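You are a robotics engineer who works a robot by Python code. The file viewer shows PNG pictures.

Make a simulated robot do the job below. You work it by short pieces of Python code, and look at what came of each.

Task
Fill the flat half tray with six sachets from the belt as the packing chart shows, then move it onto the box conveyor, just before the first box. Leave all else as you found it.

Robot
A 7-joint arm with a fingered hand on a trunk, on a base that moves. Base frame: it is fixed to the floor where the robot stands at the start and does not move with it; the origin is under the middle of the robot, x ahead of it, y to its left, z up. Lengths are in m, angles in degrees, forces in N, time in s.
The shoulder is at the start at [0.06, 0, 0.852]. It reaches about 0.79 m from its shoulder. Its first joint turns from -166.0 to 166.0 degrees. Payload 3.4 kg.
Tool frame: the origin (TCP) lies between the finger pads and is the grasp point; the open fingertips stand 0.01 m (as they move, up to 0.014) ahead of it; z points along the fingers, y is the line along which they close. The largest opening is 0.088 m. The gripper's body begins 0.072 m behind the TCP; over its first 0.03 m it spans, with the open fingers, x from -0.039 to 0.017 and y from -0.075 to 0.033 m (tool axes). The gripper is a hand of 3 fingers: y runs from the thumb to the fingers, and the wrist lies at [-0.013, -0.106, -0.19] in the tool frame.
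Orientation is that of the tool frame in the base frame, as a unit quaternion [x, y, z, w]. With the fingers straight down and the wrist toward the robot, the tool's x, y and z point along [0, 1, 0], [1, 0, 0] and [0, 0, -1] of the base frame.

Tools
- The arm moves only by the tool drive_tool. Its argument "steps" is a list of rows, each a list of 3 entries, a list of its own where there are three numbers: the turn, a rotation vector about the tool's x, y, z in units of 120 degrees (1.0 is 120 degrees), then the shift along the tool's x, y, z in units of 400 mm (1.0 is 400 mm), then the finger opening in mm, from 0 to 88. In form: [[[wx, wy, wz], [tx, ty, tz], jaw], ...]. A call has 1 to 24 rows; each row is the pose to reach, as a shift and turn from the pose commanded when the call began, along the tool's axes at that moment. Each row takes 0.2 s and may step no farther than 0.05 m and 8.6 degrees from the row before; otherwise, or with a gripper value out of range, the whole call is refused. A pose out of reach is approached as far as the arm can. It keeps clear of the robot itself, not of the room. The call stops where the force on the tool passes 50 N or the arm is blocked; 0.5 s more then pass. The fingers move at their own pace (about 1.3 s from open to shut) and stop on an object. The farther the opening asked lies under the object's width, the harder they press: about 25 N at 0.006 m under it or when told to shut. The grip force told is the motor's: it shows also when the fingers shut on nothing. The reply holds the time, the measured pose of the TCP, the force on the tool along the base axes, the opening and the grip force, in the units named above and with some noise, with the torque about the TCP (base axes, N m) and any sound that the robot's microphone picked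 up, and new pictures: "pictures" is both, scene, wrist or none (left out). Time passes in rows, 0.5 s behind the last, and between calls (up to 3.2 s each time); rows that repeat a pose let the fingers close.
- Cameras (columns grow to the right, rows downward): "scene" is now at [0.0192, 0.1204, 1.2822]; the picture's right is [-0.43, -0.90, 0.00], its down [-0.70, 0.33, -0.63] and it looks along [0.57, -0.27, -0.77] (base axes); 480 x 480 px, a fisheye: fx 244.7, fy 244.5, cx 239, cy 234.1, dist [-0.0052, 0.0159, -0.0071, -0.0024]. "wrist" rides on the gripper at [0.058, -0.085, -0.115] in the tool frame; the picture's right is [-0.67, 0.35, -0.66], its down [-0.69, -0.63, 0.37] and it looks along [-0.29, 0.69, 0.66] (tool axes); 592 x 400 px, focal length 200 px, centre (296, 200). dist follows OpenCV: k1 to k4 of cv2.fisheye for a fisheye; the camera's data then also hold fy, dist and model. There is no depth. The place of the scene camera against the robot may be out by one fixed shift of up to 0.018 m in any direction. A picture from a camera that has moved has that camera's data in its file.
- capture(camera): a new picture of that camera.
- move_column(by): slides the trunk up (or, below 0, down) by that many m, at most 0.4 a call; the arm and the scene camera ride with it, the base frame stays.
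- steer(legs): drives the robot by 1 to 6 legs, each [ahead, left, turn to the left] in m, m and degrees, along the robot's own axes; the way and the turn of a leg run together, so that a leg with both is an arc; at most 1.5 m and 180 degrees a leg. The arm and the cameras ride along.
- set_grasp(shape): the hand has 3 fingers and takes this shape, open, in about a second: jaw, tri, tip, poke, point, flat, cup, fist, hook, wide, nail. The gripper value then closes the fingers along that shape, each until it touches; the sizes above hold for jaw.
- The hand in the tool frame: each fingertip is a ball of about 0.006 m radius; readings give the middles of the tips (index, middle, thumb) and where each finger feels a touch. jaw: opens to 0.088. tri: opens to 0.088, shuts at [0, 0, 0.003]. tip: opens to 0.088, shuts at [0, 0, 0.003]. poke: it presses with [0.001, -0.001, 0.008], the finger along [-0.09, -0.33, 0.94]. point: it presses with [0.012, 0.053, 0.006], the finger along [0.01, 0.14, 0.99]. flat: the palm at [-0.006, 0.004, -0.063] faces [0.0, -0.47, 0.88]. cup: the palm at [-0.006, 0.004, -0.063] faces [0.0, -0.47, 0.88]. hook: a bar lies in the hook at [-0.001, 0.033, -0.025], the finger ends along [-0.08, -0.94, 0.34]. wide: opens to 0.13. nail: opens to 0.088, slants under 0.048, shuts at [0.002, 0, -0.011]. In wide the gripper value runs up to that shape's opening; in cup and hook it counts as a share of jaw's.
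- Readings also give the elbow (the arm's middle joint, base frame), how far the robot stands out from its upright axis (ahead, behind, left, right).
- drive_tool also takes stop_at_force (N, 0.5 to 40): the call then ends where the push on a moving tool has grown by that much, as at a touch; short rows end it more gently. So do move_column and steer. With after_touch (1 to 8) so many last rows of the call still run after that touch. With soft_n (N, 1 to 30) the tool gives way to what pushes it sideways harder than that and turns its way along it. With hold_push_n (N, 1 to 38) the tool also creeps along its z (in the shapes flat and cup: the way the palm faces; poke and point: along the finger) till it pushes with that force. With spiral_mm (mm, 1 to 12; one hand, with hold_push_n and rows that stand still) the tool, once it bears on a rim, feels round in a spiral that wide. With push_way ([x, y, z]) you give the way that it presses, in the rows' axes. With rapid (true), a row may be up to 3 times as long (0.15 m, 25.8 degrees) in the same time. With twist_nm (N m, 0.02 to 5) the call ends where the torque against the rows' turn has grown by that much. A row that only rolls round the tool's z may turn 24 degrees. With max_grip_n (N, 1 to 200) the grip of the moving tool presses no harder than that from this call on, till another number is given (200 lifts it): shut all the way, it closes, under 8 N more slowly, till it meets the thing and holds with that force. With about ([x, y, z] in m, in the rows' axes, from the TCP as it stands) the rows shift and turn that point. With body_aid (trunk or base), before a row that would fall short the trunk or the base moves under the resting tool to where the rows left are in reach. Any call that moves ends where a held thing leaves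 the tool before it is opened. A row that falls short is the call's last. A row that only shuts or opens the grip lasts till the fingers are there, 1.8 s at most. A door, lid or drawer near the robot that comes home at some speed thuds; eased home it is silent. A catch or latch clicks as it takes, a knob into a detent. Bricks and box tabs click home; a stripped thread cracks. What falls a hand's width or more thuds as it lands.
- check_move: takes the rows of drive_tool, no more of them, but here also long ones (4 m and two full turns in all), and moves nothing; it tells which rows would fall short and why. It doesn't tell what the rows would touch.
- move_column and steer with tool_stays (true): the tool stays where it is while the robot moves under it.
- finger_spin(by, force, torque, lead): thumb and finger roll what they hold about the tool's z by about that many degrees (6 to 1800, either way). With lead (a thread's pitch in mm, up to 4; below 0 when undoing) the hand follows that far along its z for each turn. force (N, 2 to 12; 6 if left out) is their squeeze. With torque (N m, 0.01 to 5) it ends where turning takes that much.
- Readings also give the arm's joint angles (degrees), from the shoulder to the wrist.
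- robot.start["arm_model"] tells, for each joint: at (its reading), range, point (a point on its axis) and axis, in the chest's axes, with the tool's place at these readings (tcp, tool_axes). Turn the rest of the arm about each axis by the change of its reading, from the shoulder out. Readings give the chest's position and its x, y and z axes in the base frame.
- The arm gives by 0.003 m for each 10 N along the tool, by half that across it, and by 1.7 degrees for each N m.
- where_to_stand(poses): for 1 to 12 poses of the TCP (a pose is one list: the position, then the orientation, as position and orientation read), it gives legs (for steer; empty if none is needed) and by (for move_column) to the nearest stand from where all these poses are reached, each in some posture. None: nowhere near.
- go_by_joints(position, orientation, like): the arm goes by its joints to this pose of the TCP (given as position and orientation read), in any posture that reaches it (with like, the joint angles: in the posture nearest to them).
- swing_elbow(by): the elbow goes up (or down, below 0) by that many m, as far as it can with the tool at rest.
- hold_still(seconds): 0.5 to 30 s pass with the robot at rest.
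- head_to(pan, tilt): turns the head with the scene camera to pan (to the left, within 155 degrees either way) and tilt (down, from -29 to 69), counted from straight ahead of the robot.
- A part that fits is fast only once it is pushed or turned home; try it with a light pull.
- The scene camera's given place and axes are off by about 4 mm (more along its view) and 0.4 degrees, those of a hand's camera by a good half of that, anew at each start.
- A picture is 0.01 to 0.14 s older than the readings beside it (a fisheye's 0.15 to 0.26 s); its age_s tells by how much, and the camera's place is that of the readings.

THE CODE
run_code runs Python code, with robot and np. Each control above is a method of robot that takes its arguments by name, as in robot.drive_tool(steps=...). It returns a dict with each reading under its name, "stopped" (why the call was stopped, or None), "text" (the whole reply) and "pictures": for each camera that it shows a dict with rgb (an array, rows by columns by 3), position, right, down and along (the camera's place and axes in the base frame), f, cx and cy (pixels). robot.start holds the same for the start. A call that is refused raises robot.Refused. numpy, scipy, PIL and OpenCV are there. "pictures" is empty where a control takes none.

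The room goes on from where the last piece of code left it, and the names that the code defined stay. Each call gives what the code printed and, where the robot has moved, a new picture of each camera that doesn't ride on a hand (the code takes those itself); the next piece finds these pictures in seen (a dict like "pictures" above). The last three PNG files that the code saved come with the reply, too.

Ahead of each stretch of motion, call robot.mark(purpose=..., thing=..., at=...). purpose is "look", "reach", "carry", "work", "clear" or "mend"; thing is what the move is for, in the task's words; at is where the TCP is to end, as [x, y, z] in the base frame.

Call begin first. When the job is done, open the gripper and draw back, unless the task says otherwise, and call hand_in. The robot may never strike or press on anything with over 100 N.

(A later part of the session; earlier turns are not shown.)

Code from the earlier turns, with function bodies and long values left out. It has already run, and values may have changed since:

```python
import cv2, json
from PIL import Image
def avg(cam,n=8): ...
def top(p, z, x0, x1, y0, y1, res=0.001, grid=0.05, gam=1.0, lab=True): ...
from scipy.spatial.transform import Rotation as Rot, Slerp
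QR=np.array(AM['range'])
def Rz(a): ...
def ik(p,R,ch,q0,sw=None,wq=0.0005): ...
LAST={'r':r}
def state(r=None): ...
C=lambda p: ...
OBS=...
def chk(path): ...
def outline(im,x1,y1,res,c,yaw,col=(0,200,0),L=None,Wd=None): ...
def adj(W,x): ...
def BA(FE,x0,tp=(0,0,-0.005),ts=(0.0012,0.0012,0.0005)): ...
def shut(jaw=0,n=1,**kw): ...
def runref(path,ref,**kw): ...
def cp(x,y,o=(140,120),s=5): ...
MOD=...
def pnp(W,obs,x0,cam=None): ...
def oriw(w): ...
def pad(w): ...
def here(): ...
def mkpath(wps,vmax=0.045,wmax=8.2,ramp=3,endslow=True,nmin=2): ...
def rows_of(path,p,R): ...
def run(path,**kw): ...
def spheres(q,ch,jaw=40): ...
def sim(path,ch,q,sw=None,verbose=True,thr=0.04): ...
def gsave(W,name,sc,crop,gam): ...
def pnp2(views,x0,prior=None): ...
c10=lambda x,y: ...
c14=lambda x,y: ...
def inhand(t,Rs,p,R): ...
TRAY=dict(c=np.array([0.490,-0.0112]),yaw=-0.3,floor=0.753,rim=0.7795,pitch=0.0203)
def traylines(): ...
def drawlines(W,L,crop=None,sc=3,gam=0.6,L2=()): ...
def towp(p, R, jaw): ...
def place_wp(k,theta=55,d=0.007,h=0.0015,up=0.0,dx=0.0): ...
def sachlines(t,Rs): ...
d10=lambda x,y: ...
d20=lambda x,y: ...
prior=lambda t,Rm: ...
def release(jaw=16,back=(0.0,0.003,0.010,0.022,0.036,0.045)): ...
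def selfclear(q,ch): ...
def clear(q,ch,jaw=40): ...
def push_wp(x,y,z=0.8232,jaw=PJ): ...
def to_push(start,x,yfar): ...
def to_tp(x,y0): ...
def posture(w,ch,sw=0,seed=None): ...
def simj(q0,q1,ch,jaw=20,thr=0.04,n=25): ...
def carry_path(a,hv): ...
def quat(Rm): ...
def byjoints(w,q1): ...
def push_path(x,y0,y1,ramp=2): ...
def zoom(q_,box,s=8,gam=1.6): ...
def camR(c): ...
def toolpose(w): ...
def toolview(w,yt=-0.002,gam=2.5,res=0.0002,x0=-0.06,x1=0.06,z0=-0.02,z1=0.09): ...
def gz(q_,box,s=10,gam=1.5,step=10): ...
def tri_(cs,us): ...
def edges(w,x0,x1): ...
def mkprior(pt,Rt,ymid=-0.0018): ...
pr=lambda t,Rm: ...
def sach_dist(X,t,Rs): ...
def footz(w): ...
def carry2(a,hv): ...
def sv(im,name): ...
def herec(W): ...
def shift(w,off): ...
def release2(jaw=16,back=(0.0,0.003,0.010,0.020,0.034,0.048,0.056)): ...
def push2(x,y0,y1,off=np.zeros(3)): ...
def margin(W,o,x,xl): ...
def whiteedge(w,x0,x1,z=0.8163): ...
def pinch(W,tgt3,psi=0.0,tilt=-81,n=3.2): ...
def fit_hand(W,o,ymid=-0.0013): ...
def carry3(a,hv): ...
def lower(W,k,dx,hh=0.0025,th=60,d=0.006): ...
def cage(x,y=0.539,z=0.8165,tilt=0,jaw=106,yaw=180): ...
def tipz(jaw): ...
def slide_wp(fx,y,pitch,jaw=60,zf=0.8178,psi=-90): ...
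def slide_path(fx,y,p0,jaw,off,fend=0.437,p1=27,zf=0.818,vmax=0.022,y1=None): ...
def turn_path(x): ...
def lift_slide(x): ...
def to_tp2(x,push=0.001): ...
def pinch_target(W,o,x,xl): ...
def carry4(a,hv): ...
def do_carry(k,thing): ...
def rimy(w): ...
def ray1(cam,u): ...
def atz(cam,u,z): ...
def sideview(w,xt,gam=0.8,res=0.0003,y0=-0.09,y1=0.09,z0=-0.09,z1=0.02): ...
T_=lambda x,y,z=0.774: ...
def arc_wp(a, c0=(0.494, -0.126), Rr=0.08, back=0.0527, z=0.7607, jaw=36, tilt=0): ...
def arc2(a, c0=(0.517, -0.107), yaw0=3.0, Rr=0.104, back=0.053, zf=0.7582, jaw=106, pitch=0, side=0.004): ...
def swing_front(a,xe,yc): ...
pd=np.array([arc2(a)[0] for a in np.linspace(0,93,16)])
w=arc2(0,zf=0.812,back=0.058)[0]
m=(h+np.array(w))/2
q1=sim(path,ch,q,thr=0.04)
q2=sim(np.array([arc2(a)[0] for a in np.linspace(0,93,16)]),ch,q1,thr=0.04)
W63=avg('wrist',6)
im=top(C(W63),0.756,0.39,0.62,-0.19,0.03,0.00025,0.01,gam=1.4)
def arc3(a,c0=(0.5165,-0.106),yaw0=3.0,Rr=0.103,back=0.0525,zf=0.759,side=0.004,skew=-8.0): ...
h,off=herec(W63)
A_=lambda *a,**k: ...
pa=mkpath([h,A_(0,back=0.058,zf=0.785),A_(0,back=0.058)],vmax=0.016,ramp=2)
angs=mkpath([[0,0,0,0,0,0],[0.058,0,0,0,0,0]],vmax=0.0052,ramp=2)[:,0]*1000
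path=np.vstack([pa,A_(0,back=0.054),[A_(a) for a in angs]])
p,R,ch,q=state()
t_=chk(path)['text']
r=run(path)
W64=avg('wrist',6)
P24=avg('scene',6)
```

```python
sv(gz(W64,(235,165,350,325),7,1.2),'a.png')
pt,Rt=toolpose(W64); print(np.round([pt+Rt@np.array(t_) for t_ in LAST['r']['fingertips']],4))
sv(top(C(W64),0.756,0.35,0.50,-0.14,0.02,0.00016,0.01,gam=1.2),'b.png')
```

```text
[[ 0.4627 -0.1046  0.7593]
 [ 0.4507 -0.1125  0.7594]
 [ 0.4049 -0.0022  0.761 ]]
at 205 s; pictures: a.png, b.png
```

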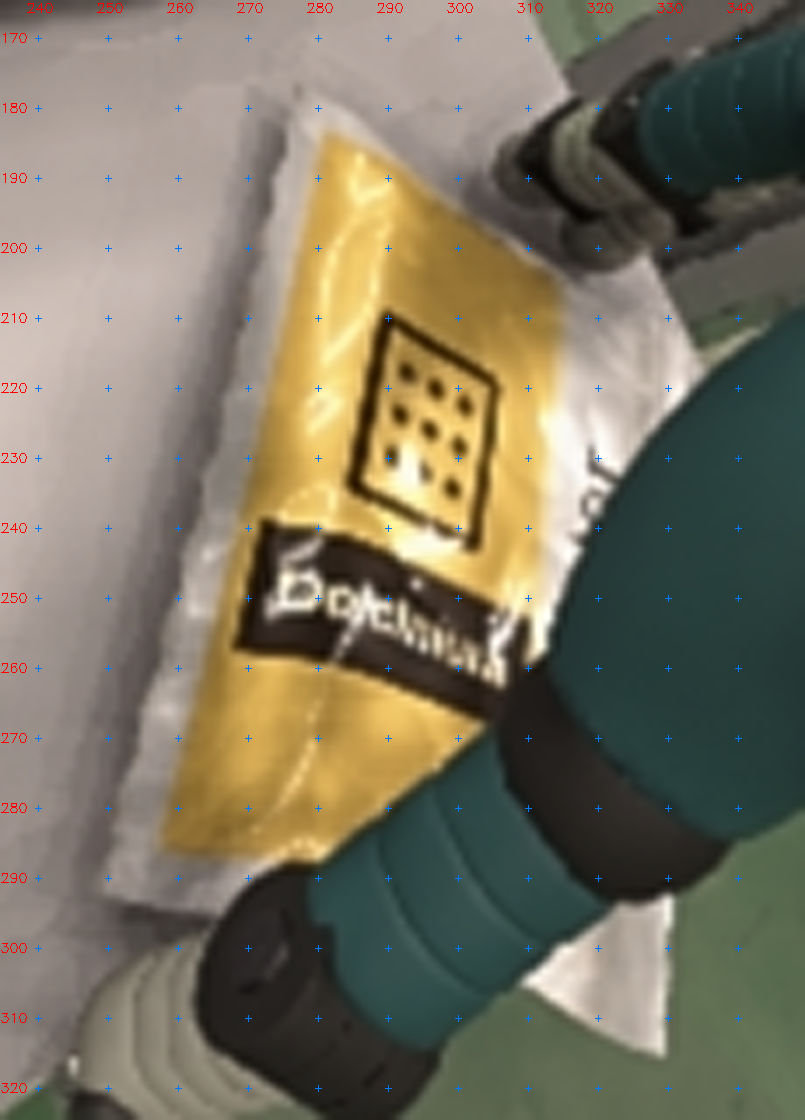

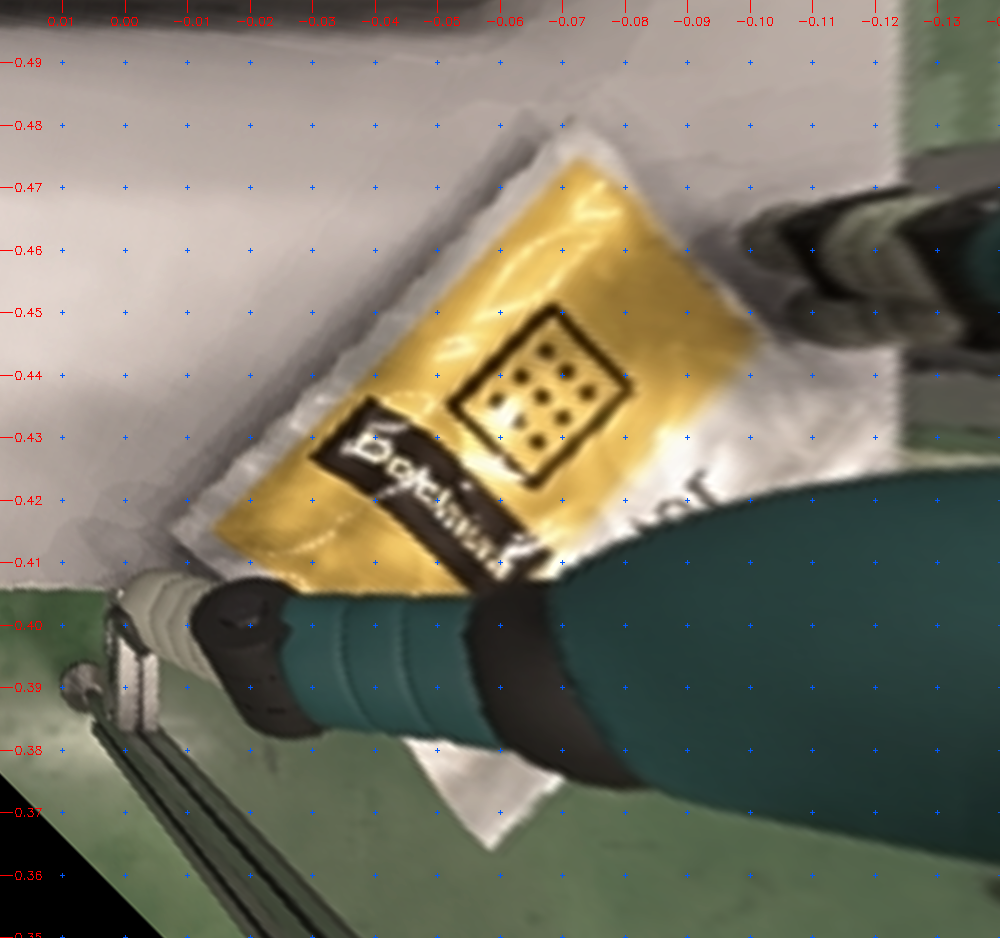

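```python
def couple(hd,c,lag=22.9,zf=0.7598,d=(0,0)):
    w=[0,0,0,-90,0,106,hd-lag+90]; R_=oriw(w); cc=np.array(c)+Rz(hd)[:2,:2]@d
    w[:3]=np.r_[cc,zf]-R_@[-0.0038,-0.0001,-0.0032]; return w
def arc4(hd,c0=(0.4225,-0.0653),h0=-44.3,Rr=0.028):
    cr=np.array(c0)+Rz(h0)[:2,1]*Rr; return cr-Rz(hd)[:2,1]*Rr
h,off=herec(W64); print(h,off,np.round(shift(couple(-44.3,(0.4225,-0.0653),18.6,d=(-0.0018,0.0094)),off),4)); print(arc4(-90))
hds=-44.3-mkpath([[0,0,0,0,0,0],[0.0457,0,0,0,0,0]],vmax=0.0055,ramp=2)[:,0]*1000
c0=(0.4225,-0.0653)
path=np.array([shift(w,off) for w in [couple(-44.3,c0,19.5,d=(-0.0008,0.0055)),couple(-44.3,c0,21.5,d=(0,0.001))]+[couple(hd,arc4(hd)) for hd in hds]]); print(np.round(path,4))
p,R,ch,q=state(); sim(path,ch,q,thr=0.03)
t_=chk(path)['text']; assert 'every row' in t_ and len(path)<=24
robot.mark(purpose='mend',thing='butter sachet',at=[float(v) for v in path[-1][:3]])
r=run(path); print(r['fingertips'])
W65=avg('wrist',6)
sv(outline(top(C(W65),0.756,0.35,0.50,-0.13,0.03,0.00016,0.01,gam=1.2),0.50,0.03,0.00016,arc4(-90),-90),'a.png')
Image.fromarray(W65['rgb']).resize((1184,800),Image.BICUBIC).save('c.png'); print(toolpose(W65)[0],C(W65)['position'])
```

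```text
[  0.4292  -0.0545   0.7564 -90.       0.     106.      27.    ] [-0.002   0.0012 -0.0006] [  0.4292  -0.0545   0.756  -90.       0.     106.      27.1   ]
[ 0.4141 -0.0453]
[[  0.4272  -0.0581   0.756  -90.       0.     106.      26.2   ]
 [  0.4247  -0.062    0.756  -90.       0.     106.      24.2   ]
 [  0.4232  -0.062    0.756  -90.       0.     106.      20.2611]
 [  0.4217  -0.0605   0.756  -90.       0.     106.      15.1833]
 [  0.4203  -0.0588   0.756  -90.       0.     106.      10.1056]
 [  0.4191  -0.057    0.756  -90.       0.     106.       5.0278]
 [  0.418   -0.0551   0.756  -90.       0.     106.      -0.05  ]
 [  0.4171  -0.0531   0.756  -90.       0.     106.      -5.1278]
 [  0.4164  -0.051    0.756  -90.       0.     106.     -10.2056]
 [  0.4159  -0.0489   0.756  -90.       0.     106.     -15.2833]
 [  0.4156  -0.0468   0.756  -90.       0.     106.     -20.3611]
 [  0.4155  -0.0457   0.756  -90.       0.     106.     -22.9   ]]
 rows 12 bad 0 qend [-13.  59. -31.  59.  -9.  78. 109.] qmin [-17.  41. -31.  59. -24.  35.  76.] qmax [-13.  59. -27.  89.  -9.  78. 109.] maxstep [1. 2. 1. 4. 2. 5. 4.] elbow [0.15 0.12 1.03]
  near: {'table': (-0.004, 'tip')}
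check: every row is in reach
fingertips at the last pose, as now bent (base frame): [[0.397, -0.101, 0.758], [0.384, -0.096, 0.758], [0.439, 0.008, 0.76]]
t 207.5 pos [0.4159, -0.0447, 0.7552] q [0.98, -0.197, 0.001, 0.0] F [-0.1, -1.2, -0.3] w 0.1021 gf 0.1 stopped None
   joints [-13.7, 59.3, -31.7, 58.8, -8.6, 77.6, 108.9] elbow [0.1467, 0.1198, 1.0312] chest [-0.1453, 0.0806, 0.9227] base [-0.1441, 0.0792, -0.1]
   >> joints allow a turn about the tool's z of: [20.0, -200.0]
[[0.0054, 0.0579, -0.0023], [-0.0089, 0.0594, -0.0024], [0.0013, -0.0596, -0.0041]]
[ 0.416  -0.0452  0.7567] [0.5061 0.013  0.8743]
at 208 s; pictures: scene, a.png, c.png
```

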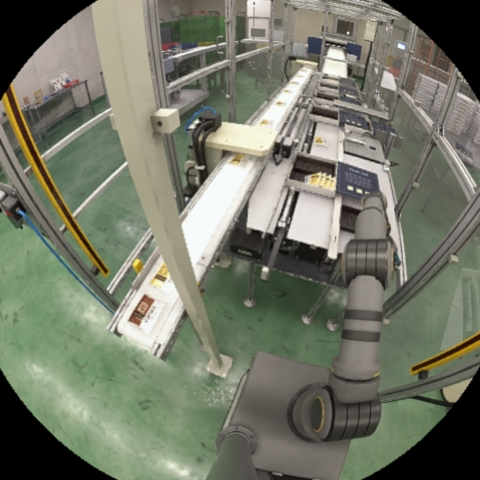

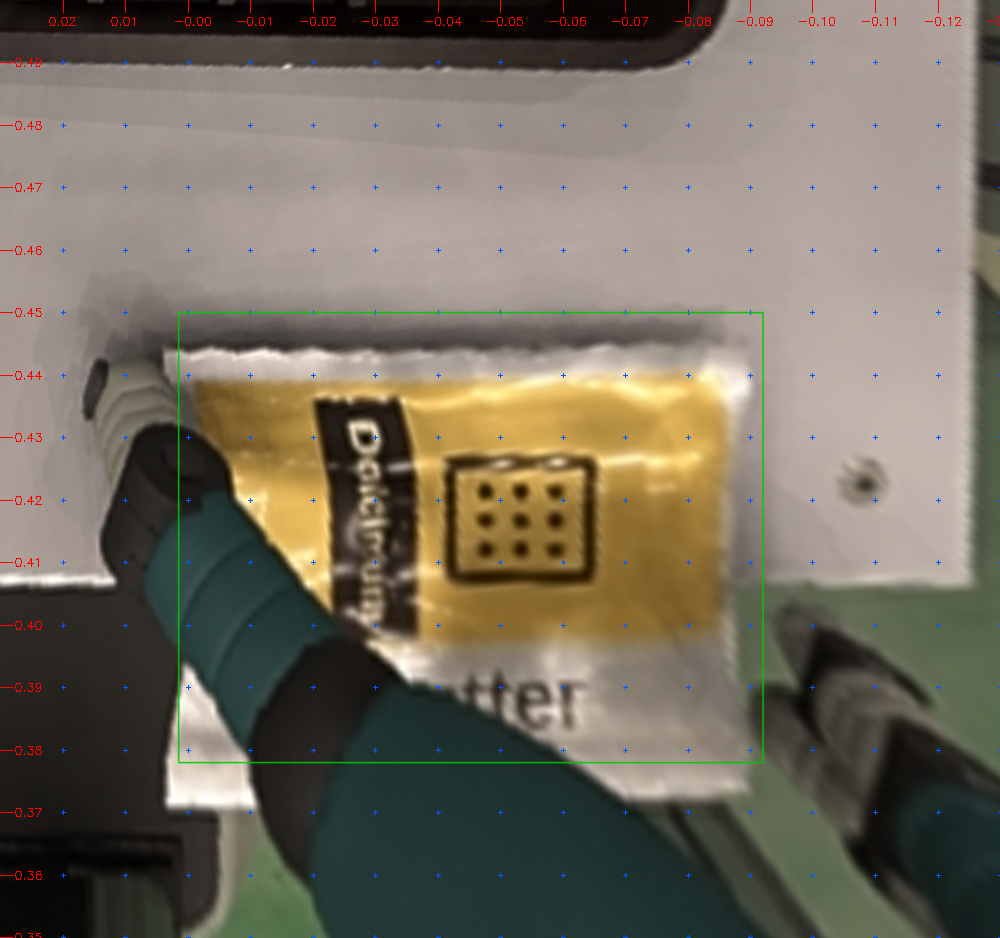

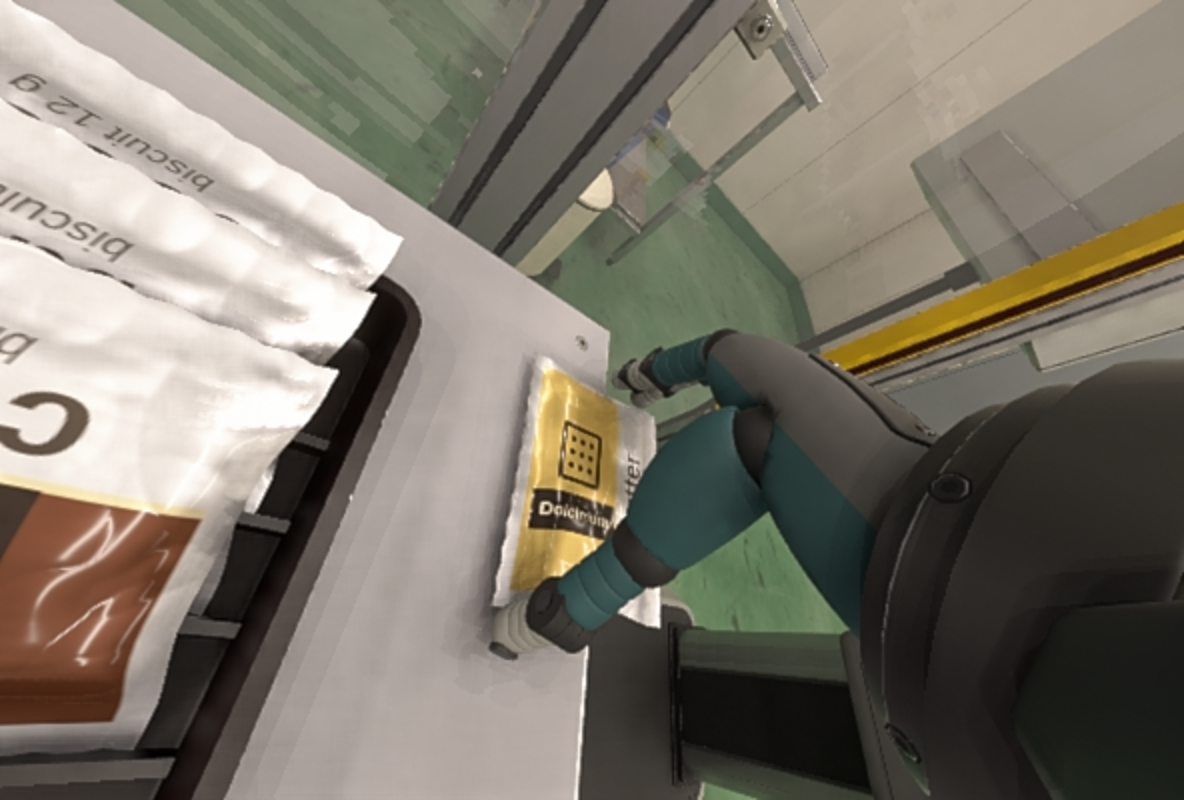

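```python
OBS['sach']=([0.372,-0.090,0.75],[0.446,0.004,0.762]); OBS['table']=([0.402,-0.134,0.742],[2,0.46,0.7505])
h=np.array(here(),float); yc=-0.043
pre=[h+[0,0,0.002,0,0,0,2.5],h+[0,0,0.010,0,0,0,3.5]]
rest=mkpath([pre[-1],h+[0,0,0.036,0,0,-6,2],[0.395,yc,0.822,-90,-30,70,-48],[0.352,yc,0.80,-90,-66,38,-80],[0.347,yc,0.775,-90,-77,34,-88],[0.351,yc,0.7600,-90,-81,34,-90]])
path=np.vstack([pre,rest]); print(len(path)); p,R,ch,q=state(); q2=sim(path[2:],ch,q,thr=0.03)
qq=q
for w_ in path:
    qq=ik(w_[:3],oriw(w_),ch,qq,None,0.002)[0]; print(np.round(w_,3),qq.round(),round(float(clear(qq,ch,w_[5])['sach'][0]),3))
print(chk(path)['text'])
```

```text
18
 rows 16 bad 0 qend [ -3.  21. -26. 134. 127.  28.  40.] qmin [-15.  13. -32.  57. -10.  20.  40.] qmax [  5.  59. -20. 134. 127.  85. 119.] maxstep [ 5.  5.  5.  8. 33.  9. 28.] elbow [0.04 0.07 1.15]
  near: {'table': (0.02, 'thumb'), 'sach': (0.009, 'thumb')}
[  0.416  -0.045   0.757 -90.      0.    106.    -20.4  ] [-15.  58. -32.  61. -10.  75. 108.] 0.0
[  0.416  -0.045   0.765 -90.      0.    106.    -19.4  ] [-15.  57. -32.  62. -10.  75. 107.] 0.0
[  0.416  -0.045   0.78  -90.      0.    103.007 -20.038] [-15.  56. -32.  61. -10.  77. 106.] 0.009
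[  0.415  -0.045   0.801 -90.     -1.302  94.212 -23.819] [-13.  55. -32.  57.  -8.  82. 107.] 0.028
[  0.412  -0.044   0.811 -90.     -6.916  87.004 -29.482] [-11.  53. -31.  57.  -4.  85. 109.] 0.033
[  0.407  -0.044   0.816 -90.    -13.104  82.139 -34.533] [ -9.  50. -30.  60.   0.  84. 111.] 0.034
[  0.403  -0.043   0.82  -90.    -19.419  77.887 -39.427] [ -7.  46. -30.  64.   5.  81. 112.] 0.033
[  0.399  -0.043   0.822 -90.    -25.699  73.55  -44.364] [ -6.  42. -29.  70.   9.  78. 114.] 0.032
[  0.393  -0.043   0.822 -90.    -31.751  68.323 -49.577] [ -5.  37. -29.  77.  13.  73. 116.] 0.03
[  0.387  -0.043   0.821 -90.    -37.646  62.399 -54.968] [ -4.  33. -29.  84.  17.  67. 118.] 0.028
[  0.379  -0.043   0.818 -90.    -43.514  56.349 -60.389] [ -4.  28. -29.  92.  21.  60. 119.] 0.026
[  0.37   -0.043   0.815 -90.    -49.402  50.487 -65.788] [ -4.  23. -29. 101.  26.  52. 119.] 0.025
[  0.362  -0.043   0.81  -90.    -55.36   45.13  -71.11 ] [ -3.  19. -28. 109.  31.  44. 117.] 0.025
[  0.356  -0.043   0.805 -90.    -61.432  40.604 -76.301] [ -1.  16. -27. 117.  39.  35. 113.] 0.024
[  0.351  -0.043   0.798 -90.    -67.655  37.168 -81.31 ] [  2.  13. -23. 124.  54.  26. 103.] 0.023
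[  0.348  -0.043   0.783 -90.    -74.032  34.412 -86.118] [  5.  14. -20. 131.  86.  20.  74.] 0.021
[  0.348  -0.043   0.77  -90.    -78.594  34.    -88.86 ] [ -0.  18. -24. 134. 116.  24.  49.] 0.019
[  0.351  -0.043   0.76  -90.    -81.     34.    -90.   ] [ -3.  21. -26. 134. 127.  28.  40.] 0.018
check: every row is in reach
fingertips at the last pose, as now bent (base frame): [[0.339, -0.049, 0.704], [0.339, -0.035, 0.703], [0.356, -0.045, 0.819]]
every row is in reach
fingertips at the last pose, as now bent (base frame): [[0.339, -0.049, 0.704], [0.339, -0.035, 0.703], [0.356, -0.045, 0.819]]
at 208 s; pictures: scene
```

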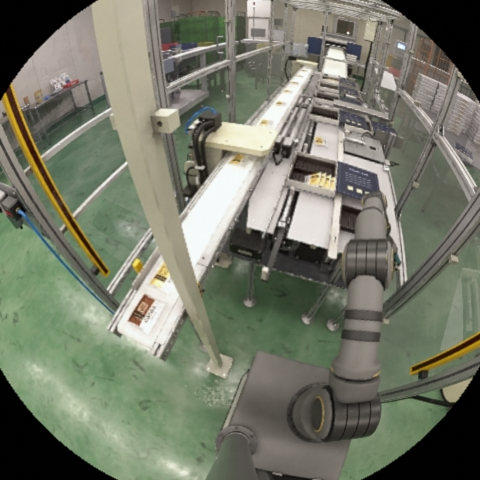

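```python
pre=[h+[0,0,0.001,0,0,0,2.5],h+[0,0,0.007,0,0,0,3.8]]
rest=mkpath([pre[-1],h+[0,0,0.036,0,0,0,3],[0.395,yc,0.824,-90,-30,72,-48],[0.352,yc,0.80,-90,-66,38,-80],[0.347,yc,0.775,-90,-77,34,-88],[0.351,yc,0.7600,-90,-81,34,-90]],wmax=7.5)
rest[:2,5]=106
path=np.vstack([pre,rest]); print(len(path)); assert len(path)<=24
t_=chk(path)['text']; assert 'every row' in t_
robot.mark(purpose='reach',thing='butter sachet',at=[0.393,-0.043,0.758])
r=run(path); print(r['fingertips'])
W66=avg('wrist',6)
sv(outline(top(C(W66),0.756,0.33,0.48,-0.13,0.03,0.00018,0.01,gam=1.6),0.48,0.03,0.00018,np.array([0.4095,-0.043]),-89.5),'a.png')
sv(gz(W66,(190,190,310,300),9,1.8),'b.png')
Image.fromarray(W66['rgb']).resize((1184,800),Image.BICUBIC).save('c.png'); print(toolpose(W66)[0],C(W66)['position'])
```

```text
19
check: every row is in reach
fingertips at the last pose, as now bent (base frame): [[0.339, -0.049, 0.704], [0.339, -0.035, 0.703], [0.356, -0.045, 0.819]]
t 212.0 pos [0.3498, -0.0437, 0.7608] q [-0.536, 0.54, -0.459, 0.458] F [0.3, 0.2, 0.1] w 0.0341 gf 0.2 stopped None
   joints [9.1, 19.4, -13.9, 134.3, 128.9, 24.0, 35.7] elbow [0.0316, 0.054, 1.1567] chest [-0.1457, 0.0805, 0.9227] base [-0.1441, 0.0792, -0.1]
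   >> joints allow a turn about the tool's z of: [270.0, -20.0]
[[0.005, 0.0227, 0.0038], [-0.009, 0.0233, 0.0029], [0.0, -0.024, 0.0028]]
[ 0.3507 -0.0426  0.7599] [ 0.2489 -0.1033  0.8661]
at 212 s; pictures: scene, a.png, b.png, c.png
```

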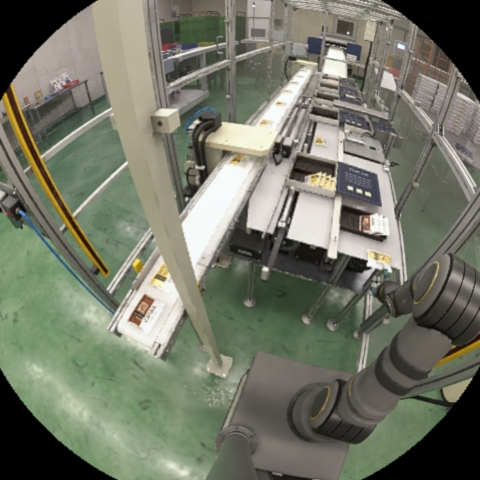

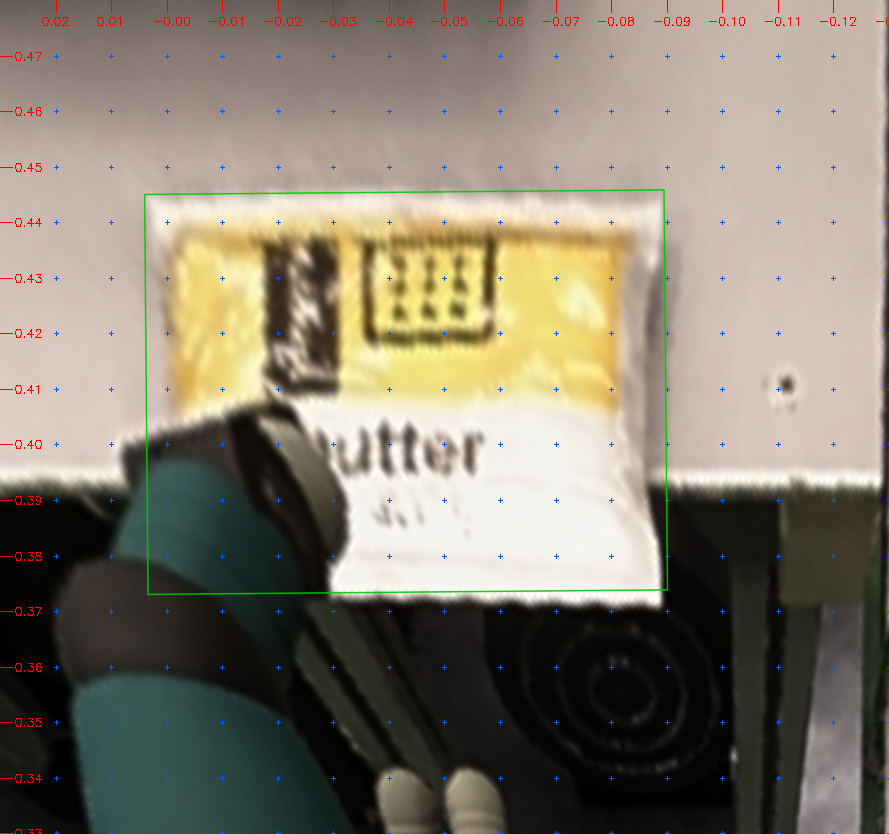

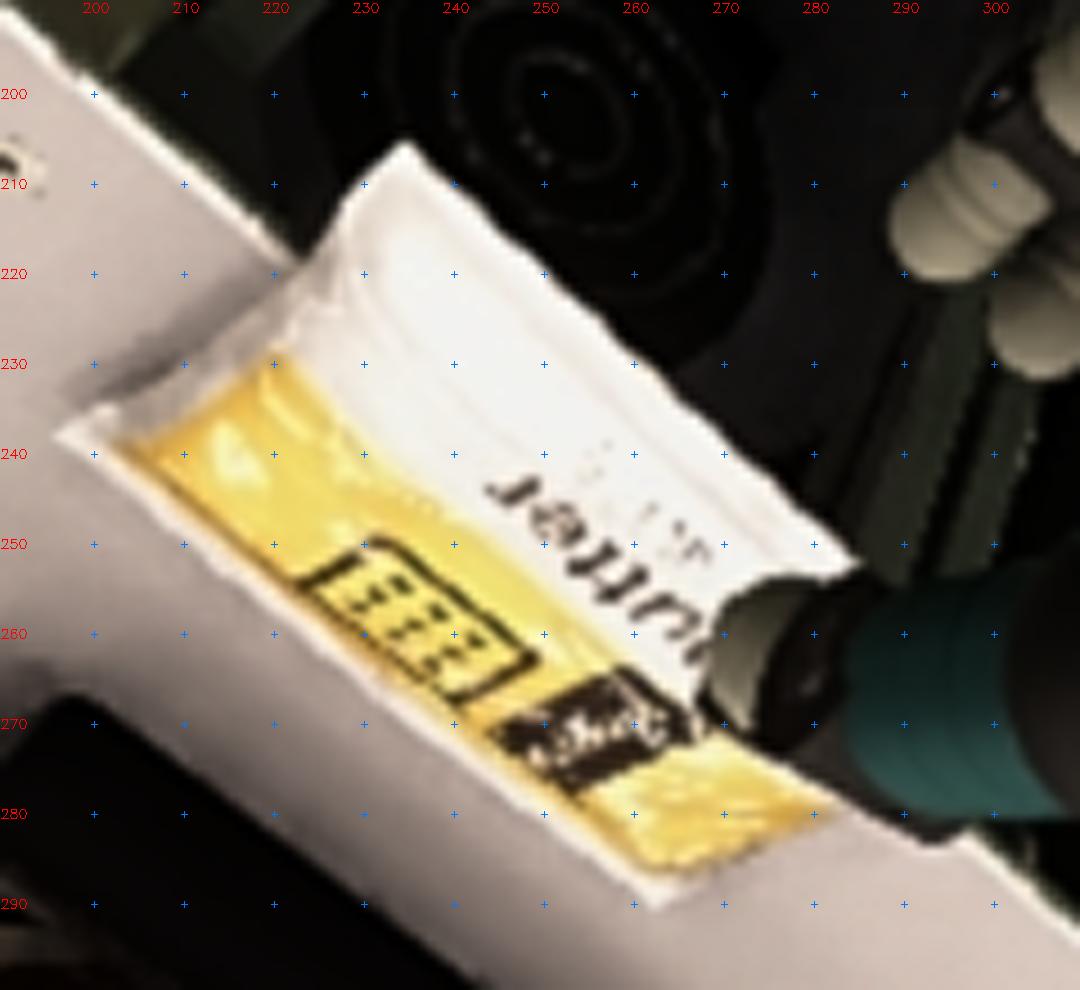

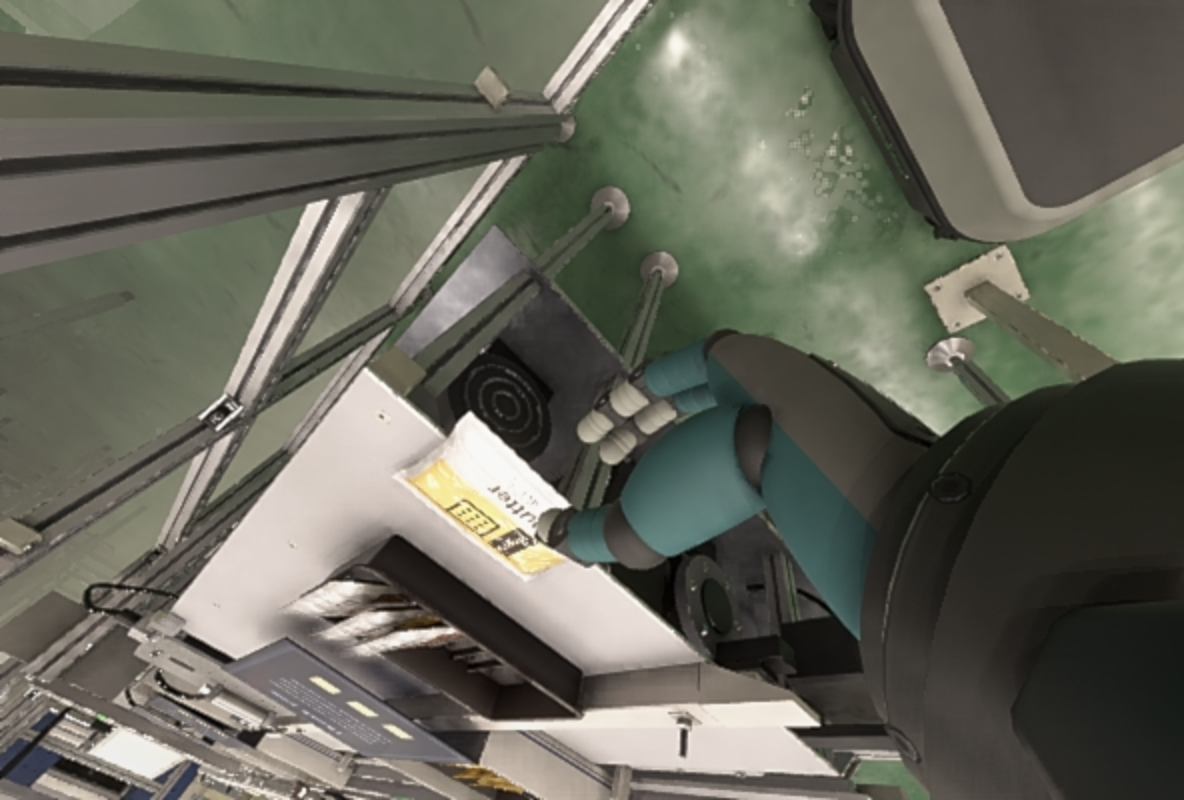

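```python
print(MOD)
W67=avg('wrist',6); S=avg('scene',4)
sv(W67['rgb'].astype(np.uint8),'a.png'); sv(gz(W67,(170,180,320,310),7,1.5),'b.png'); sv(cv2.resize(S['rgb'].astype(np.uint8),None,fx=2,fy=2,interpolation=cv2.INTER_CUBIC),'c.png')
print(toolpose(W67))
```

```text
{'l1': array([0.0178, 0.0218, 0.0055]), 'l2': array([0.018 , 0.0039, 0.0055]), 'l3': array([-0.0037,  0.0035,  0.0055]), 'l4': array([-0.0037,  0.0218,  0.0055]), 'b1': array([-0.0087, -0.0052,  0.0055]), 'b2': array([-0.0214, -0.0057,  0.0055]), 'b3': array([-0.023 ,  0.0287,  0.001 ]), 'b4': array([-0.0113,  0.0287,  0.004 ]), 'y1': array([-0.0425,  0.0309,  0.0005]), 'y2': array([-0.0391, -0.007 ,  0.004 ]), 'y3': array([0.0424, 0.0316, 0.0005]), 'y4': array([ 0.039 , -0.0066,  0.004 ]), 'c1': array([-0.0468,  0.0358,  0.    ]), 'c2': array([0.0463, 0.0369, 0.    ]), 'c3': array([ 0.047 , -0.0349,  0.    ]), 'c4': array([-0.0469, -0.0359,  0.    ])}
(array([ 0.3507, -0.0426,  0.7599]), array([[-0.0045, -0.1608,  0.987 ],
       [-0.9999,  0.0035, -0.0041],
       [-0.0028, -0.987 , -0.1608]]))
at 212 s; pictures: a.png, b.png, c.png
```

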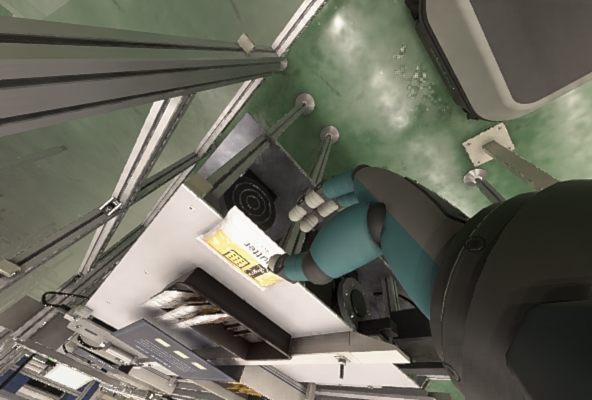

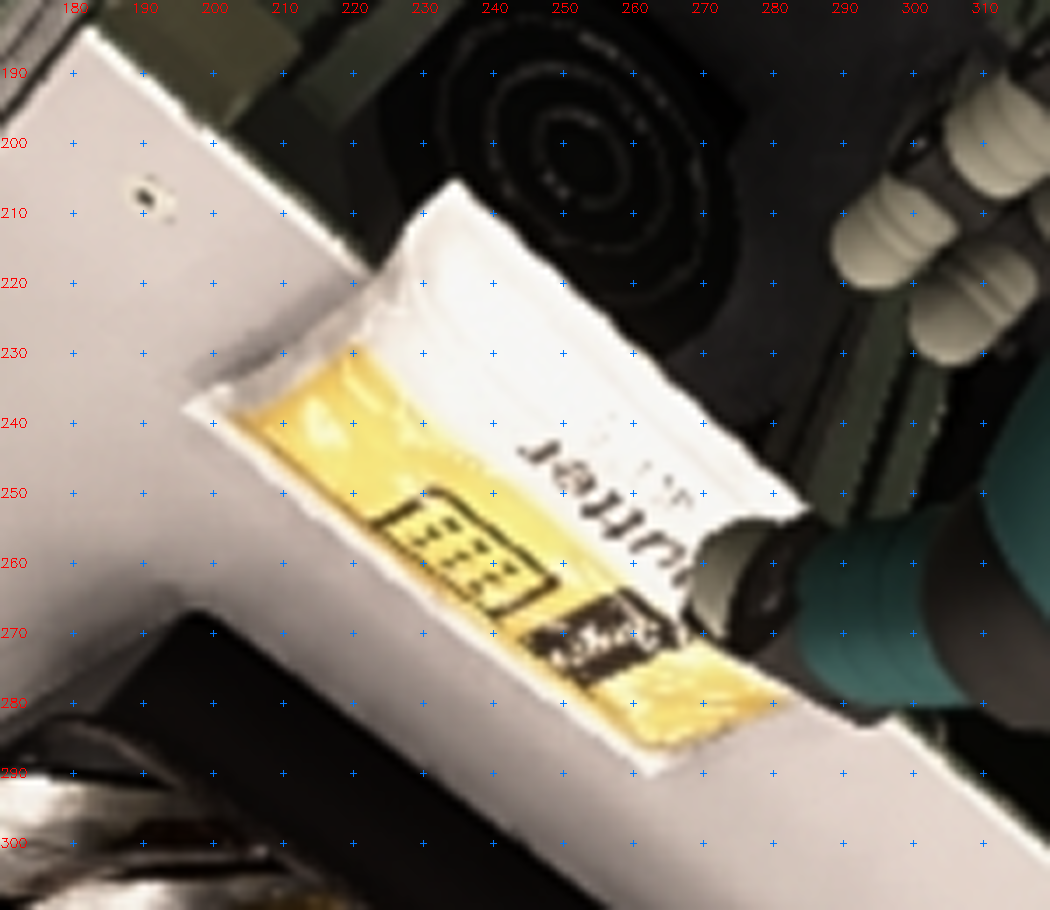

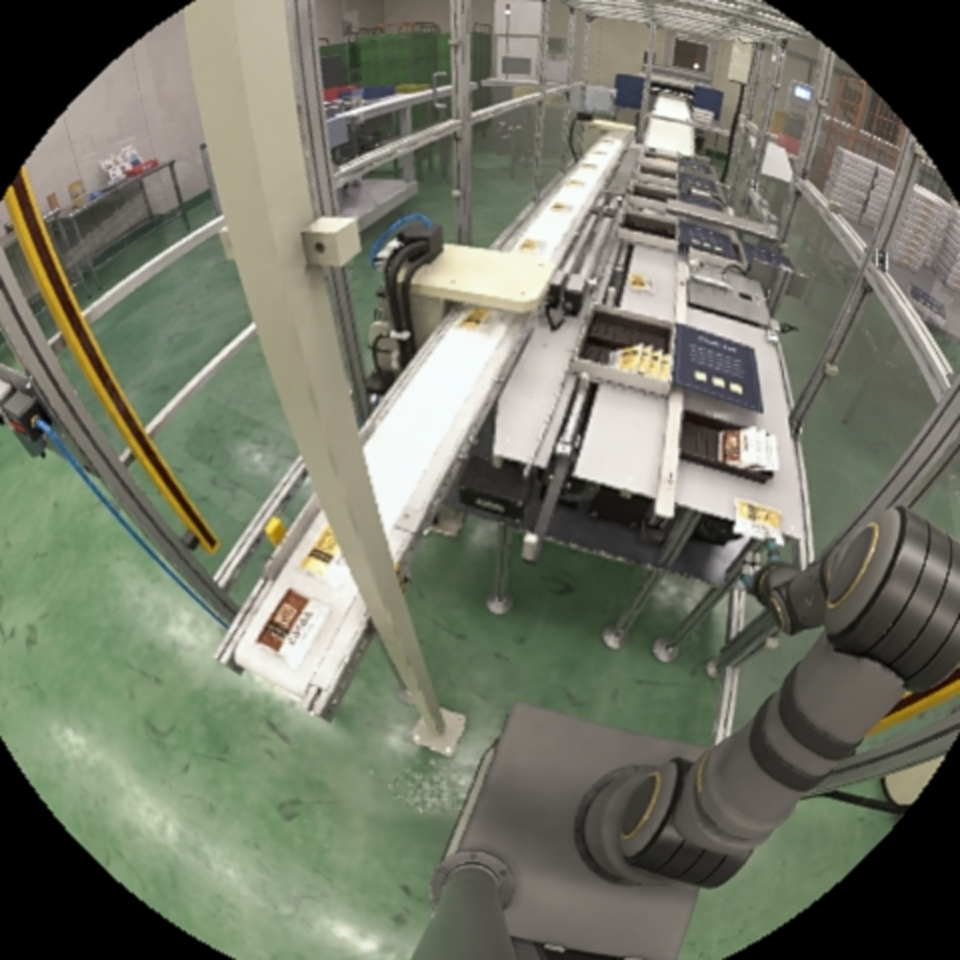

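```python
o=dict(y1=(262.5,286.7),y2=(282.5,280),y3=(201.5,239),y4=(220.5,228.5),c3=(234.5,205),c2=(195.5,237.7),c1=(262.5,290.7),l2=(231.5,249),l3=(249.8,262.7))
x0=np.r_[0.408,-0.043,0.756,Rot.from_matrix(Rz(-90)).as_rotvec()]
t,Rs=pnp2([(C(W67),o,1)],x0); print(t,Rot.from_matrix(Rs).as_euler('ZXY',degrees=True))
t2,Rs2=pnp2([(C(W67),o,1)],x0,lambda t,R:[(t[2]-0.7558)*2000,R[2,0]*300,R[2,1]*300]); print(t2,Rot.from_matrix(Rs2).as_euler('ZXY',degrees=True))
for u in [(183,184.5),(200,198.5),(222,218),(298,281),(319,300)]:
    print(u,atz(C(W67),u,0.750).round(4),atz(C(W67),u,0.750+t[2]-0.7558).round(4))
im=top(C(W67),0.750,0.36,0.52,-0.14,0.04,0.0002,0.01,gam=1.5); sv(im,'a.png')
```

```text
res [-0.   0.8 -0.   0.  -0.7 -0.2  0.7  0.  -0.4  0.2  0.1  0.1  0.2 -0.4  0.6 -0.3 -0.4 -0.1]
[ 0.4095 -0.0421  0.7541] [-90.5371   0.7536   0.1266]
res [ 0.1  0.9  0.4  0.6 -1.  -0.6  0.5  0.  -0.5  0.2 -0.3 -0.3  0.4 -0.4  0.4 -0.2 -0.3  0.3 -0.4  0.   0. ]
[ 0.4075 -0.0426  0.7556] [-90.8214   0.0076  -0.0063]
(183, 184.5) [ 0.4009 -0.1288  0.75  ] [ 0.4031 -0.1292  0.7483]
(200, 198.5) [ 0.4004 -0.1114  0.75  ] [ 0.4026 -0.1115  0.7483]
(222, 218) [ 0.4012 -0.0865  0.75  ] [ 0.4034 -0.0863  0.7483]
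(298, 281) [0.3989 0.0129 0.75  ] [0.4011 0.0146 0.7483]
(319, 300) [0.4002 0.0482 0.75  ] [0.4024 0.0504 0.7483]
at 212 s; pictures: a.png
```

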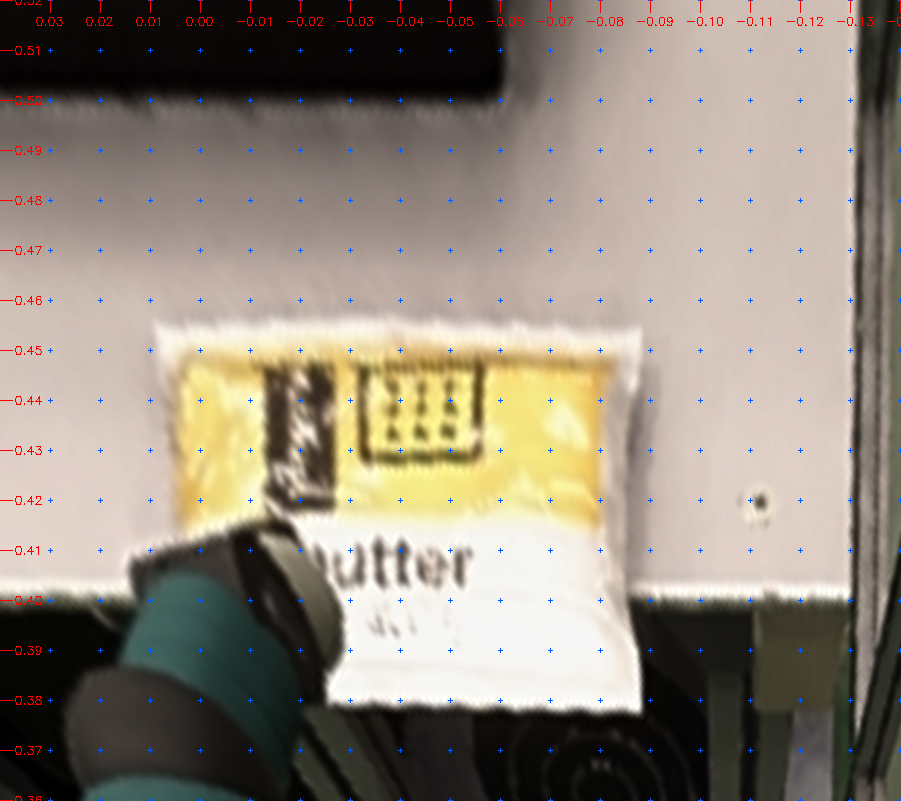

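```python
robot.mark(purpose='mend',thing='butter sachet on the table edge',at=[0.3885,-0.0424,0.7565])
r=pinch(W67,[0.3885,-0.0424,0.7565],psi=-90.5)
W68=avg('wrist',6); print(toolpose(W68)[0])
sv(gz(W68,(200,175,350,300),8,1.5),'a.png')
```

```text
t 213.6 pos [0.3873, -0.0428, 0.7578] q [-0.537, 0.54, -0.462, 0.456] F [-0.2, 0.0, 0.3] w 0.0341 gf 0.0 stopped None
   joints [8.5, 24.9, -11.9, 125.9, 128.3, 21.2, 39.2] elbow [0.0503, 0.0549, 1.1438] chest [-0.1457, 0.0805, 0.9227] base [-0.1441, 0.0792, -0.1]
   >> joints allow a turn about the tool's z of: [270.0, -20.0]
t 215.1 pos [0.3875, -0.0431, 0.7579] q [-0.537, 0.539, -0.461, 0.456] F [-0.5, 0.6, 0.2] w 0.0053 gf 3.0 stopped None
   joints [8.6, 24.9, -11.9, 125.8, 128.3, 21.2, 39.3] elbow [0.0503, 0.0549, 1.1438] chest [-0.1457, 0.0805, 0.9227] base [-0.1441, 0.0792, -0.1]
   >> mean force: [-0.03, 0.1, -0.08]
   >> touch: [[0.0057, 0.0023, 0.0036], [-0.0094, 0.0038, 0.0028], [0.0, -0.0081, 0.0039]]
   >> joints allow a turn about the tool's z of: [270.0, -20.0]
   tips [[0.0051, 0.0062, 0.004], [-0.0089, 0.0085, 0.0033], [0.0001, -0.0125, 0.0035]]
[ 0.3888 -0.0432  0.758 ]
at 215 s; pictures: scene, a.png
```

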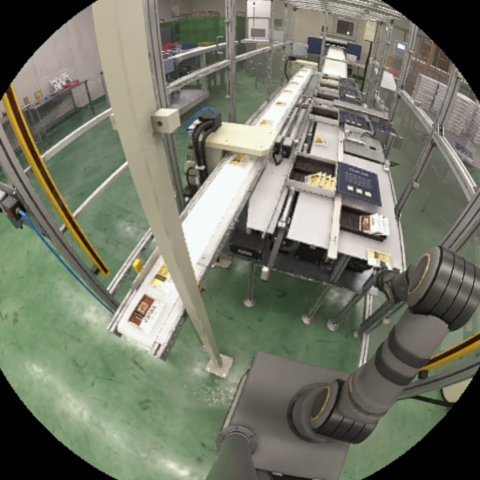

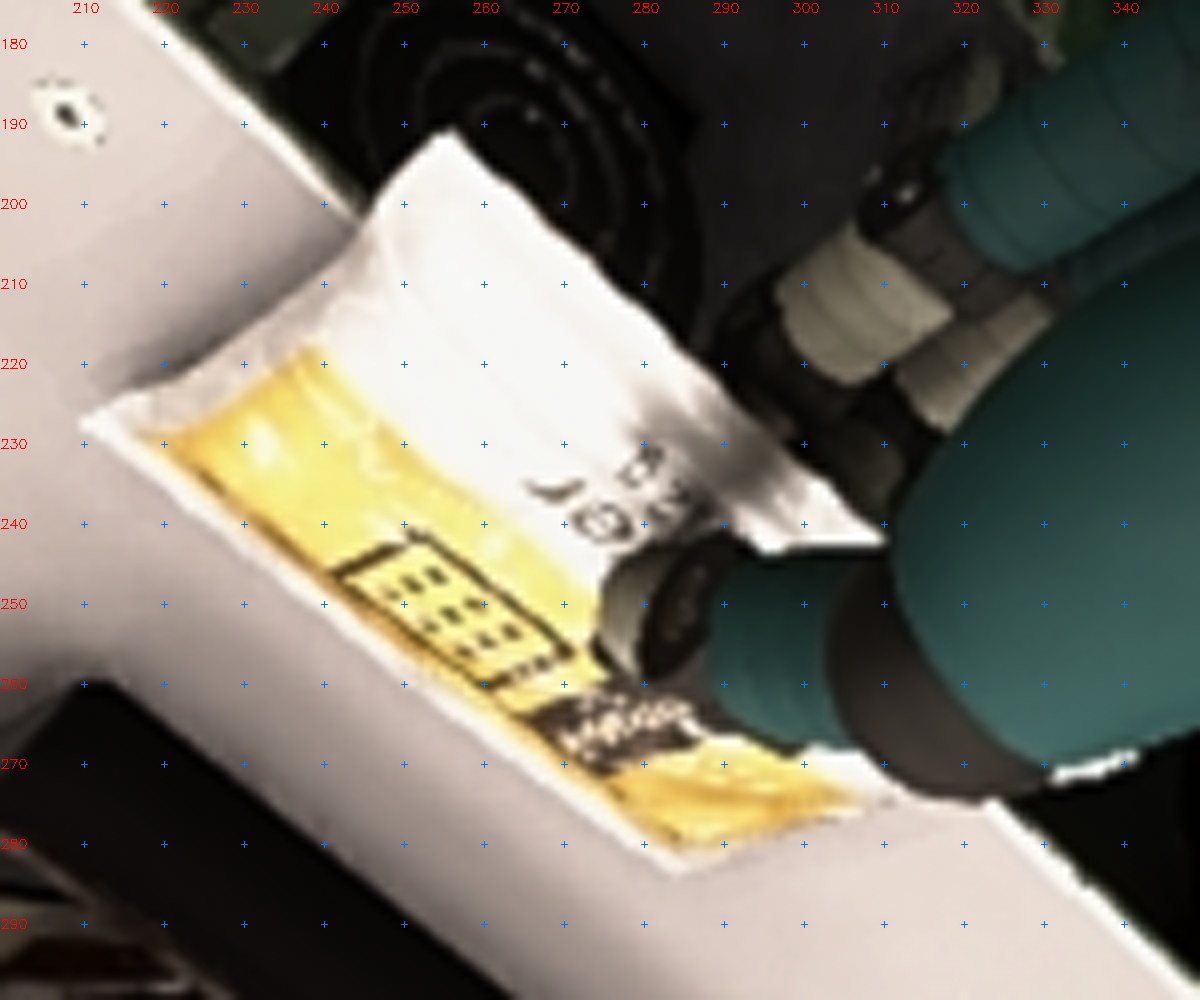

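```python
OBS.pop('sach',None)
o=dict(y1=(285,280),y2=(307,274),y3=(217.5,229),y4=(238.5,217.5),c3=(255.3,190.3),c2=(209,227),c1=(284.5,284),l2=(251,241),l3=(271,256.5),l1=(241,246.5),l4=(260.3,260.7))
TH,RH=fit_hand(W68,o,-0.0028)
pt,Rt=toolpose(W68); print(Rt@TH+pt, Rot.from_matrix(Rt@RH).as_euler('ZXY',degrees=True))
TRAY['c']=np.array([0.555,0.023]); TRAY['yaw']=0
print(np.round(place_wp(1,50,0.006),4))
p,R,ch,q=state()
def try_base(bx,by,cz,w,sws=(-40,-20,0,20,40),seeds=None):
    chh=(bx-0.0016,by,cz,0)
    for sw in sws:
        for seed in seeds or [q]:
            q_,e,ea,pts=ik(np.array(w[:3]),oriw(w),chh,np.array(seed,float),sw,0.0001)
            cl=clear(q_,chh,0)
            print(bx,by,cz,'sw',sw,'e %.4f %.1f'%(e,ea),np.round(q_),{k:(round(float(v[0]),3),v[1]) for k,v in cl.items() if v[0]<0.03})
w=place_wp(1,50,0.006,up=0.03)
for bx in (-0.144,0.0,0.134):
    try_base(bx,0.08,0.923,w)
print(QR)
```

```text
res [-0.4  0.7  2.   1.  -2.  -0.6  0.6  0.3 -0.8  0.3  0.6  0.2  0.1 -0.6  0.7 -0.6  0.5 -0.7 -0.6  0.1 -1.4  0.1  0.4]
centre in tool [-0.0005 -0.0042  0.0213] rot vs nominal (sachet xyz) [ 4.9 -2.7 -0.3] pinch in sachet [ 0.0005 -0.0184  0.0002]
[ 0.4105 -0.0429  0.7587] [-90.6059  -4.128   -2.9763]
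[  0.5554  -0.0728   0.7971 -93.0463 -35.1474   0.       0.4678]
-0.144 0.08 0.923 sw -40 e 0.0427 13.3 [ 10.  74. -42.  14.  39.  84.  74.] {'tray': (0.002, 'tip')}
-0.144 0.08 0.923 sw -20 e 0.0427 13.3 [ 12.  72. -25.  14.  22.  83.  76.] {'tray': (0.002, 'tip')}
-0.144 0.08 0.923 sw 0 e 0.0427 13.3 [15. 72. -5. 14.  2. 82. 78.] {'tray': (0.002, 'tip')}
-0.144 0.08 0.923 sw 20 e 0.0427 13.3 [ 17.  72.  14.  14. -16.  83.  80.] {'tray': (0.002, 'tip')}
-0.144 0.08 0.923 sw 40 e 0.0427 13.3 [ 20.  73.  32.  14. -34.  83.  82.] {'tray': (0.002, 'tip')}
0.0 0.08 0.923 sw -40 e 0.0000 0.0 [ -5.  54. -50.  58.  37.  83.  56.] {'tray': (0.012, 'tip')}
0.0 0.08 0.923 sw -20 e 0.0000 0.0 [  6.  48. -27.  58.  17.  79.  64.] {'tray': (0.012, 'tip')}
0.0 0.08 0.923 sw 0 e 0.0000 0.0 [20. 45. -0. 58. -2. 78. 73.] {'tray': (0.012, 'tip')}
0.0 0.08 0.923 sw 20 e 0.0000 0.0 [ 34.  48.  27.  58. -22.  80.  82.] {'tray': (0.012, 'tip')}
0.0 0.08 0.923 sw 40 e 0.0000 0.0 [ 44.  54.  50.  58. -41.  84.  89.] {'tray': (0.012, 'tip')}
0.134 0.08 0.923 sw -40 e 0.0000 0.0 [-31.  40. -75. 102.  38.  71.  38.] {'tray': (0.012, 'tip')}
0.134 0.08 0.923 sw -20 e 0.0000 0.0 [-17.  24. -52. 102.  19.  64.  51.] {'tray': (0.012, 'tip')}
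0.134 0.08 0.923 sw 0 e 0.0000 0.0 [ 26.  17.  -0. 102.  -3.  62.  67.] {'tray': (0.012, 'tip')}
0.134 0.08 0.923 sw 20 e 0.0000 0.0 [ 70.  24.  52. 102. -24.  65.  83.] {'tray': (0.012, 'tip')}
0.134 0.08 0.923 sw 40 e 0.0000 0.0 [ 84.  39.  75. 102. -42.  73.  95.] {'tray': (0.012, 'tip')}
[[-164.  164.]
 [ -84.  118.]
 [-147.  147.]
 [   2.  147.]
 [-164.  164.]
 [-115.  115.]
 [-172.  172.]]
at 215 s; pictures: none, as the robot has not moved
```

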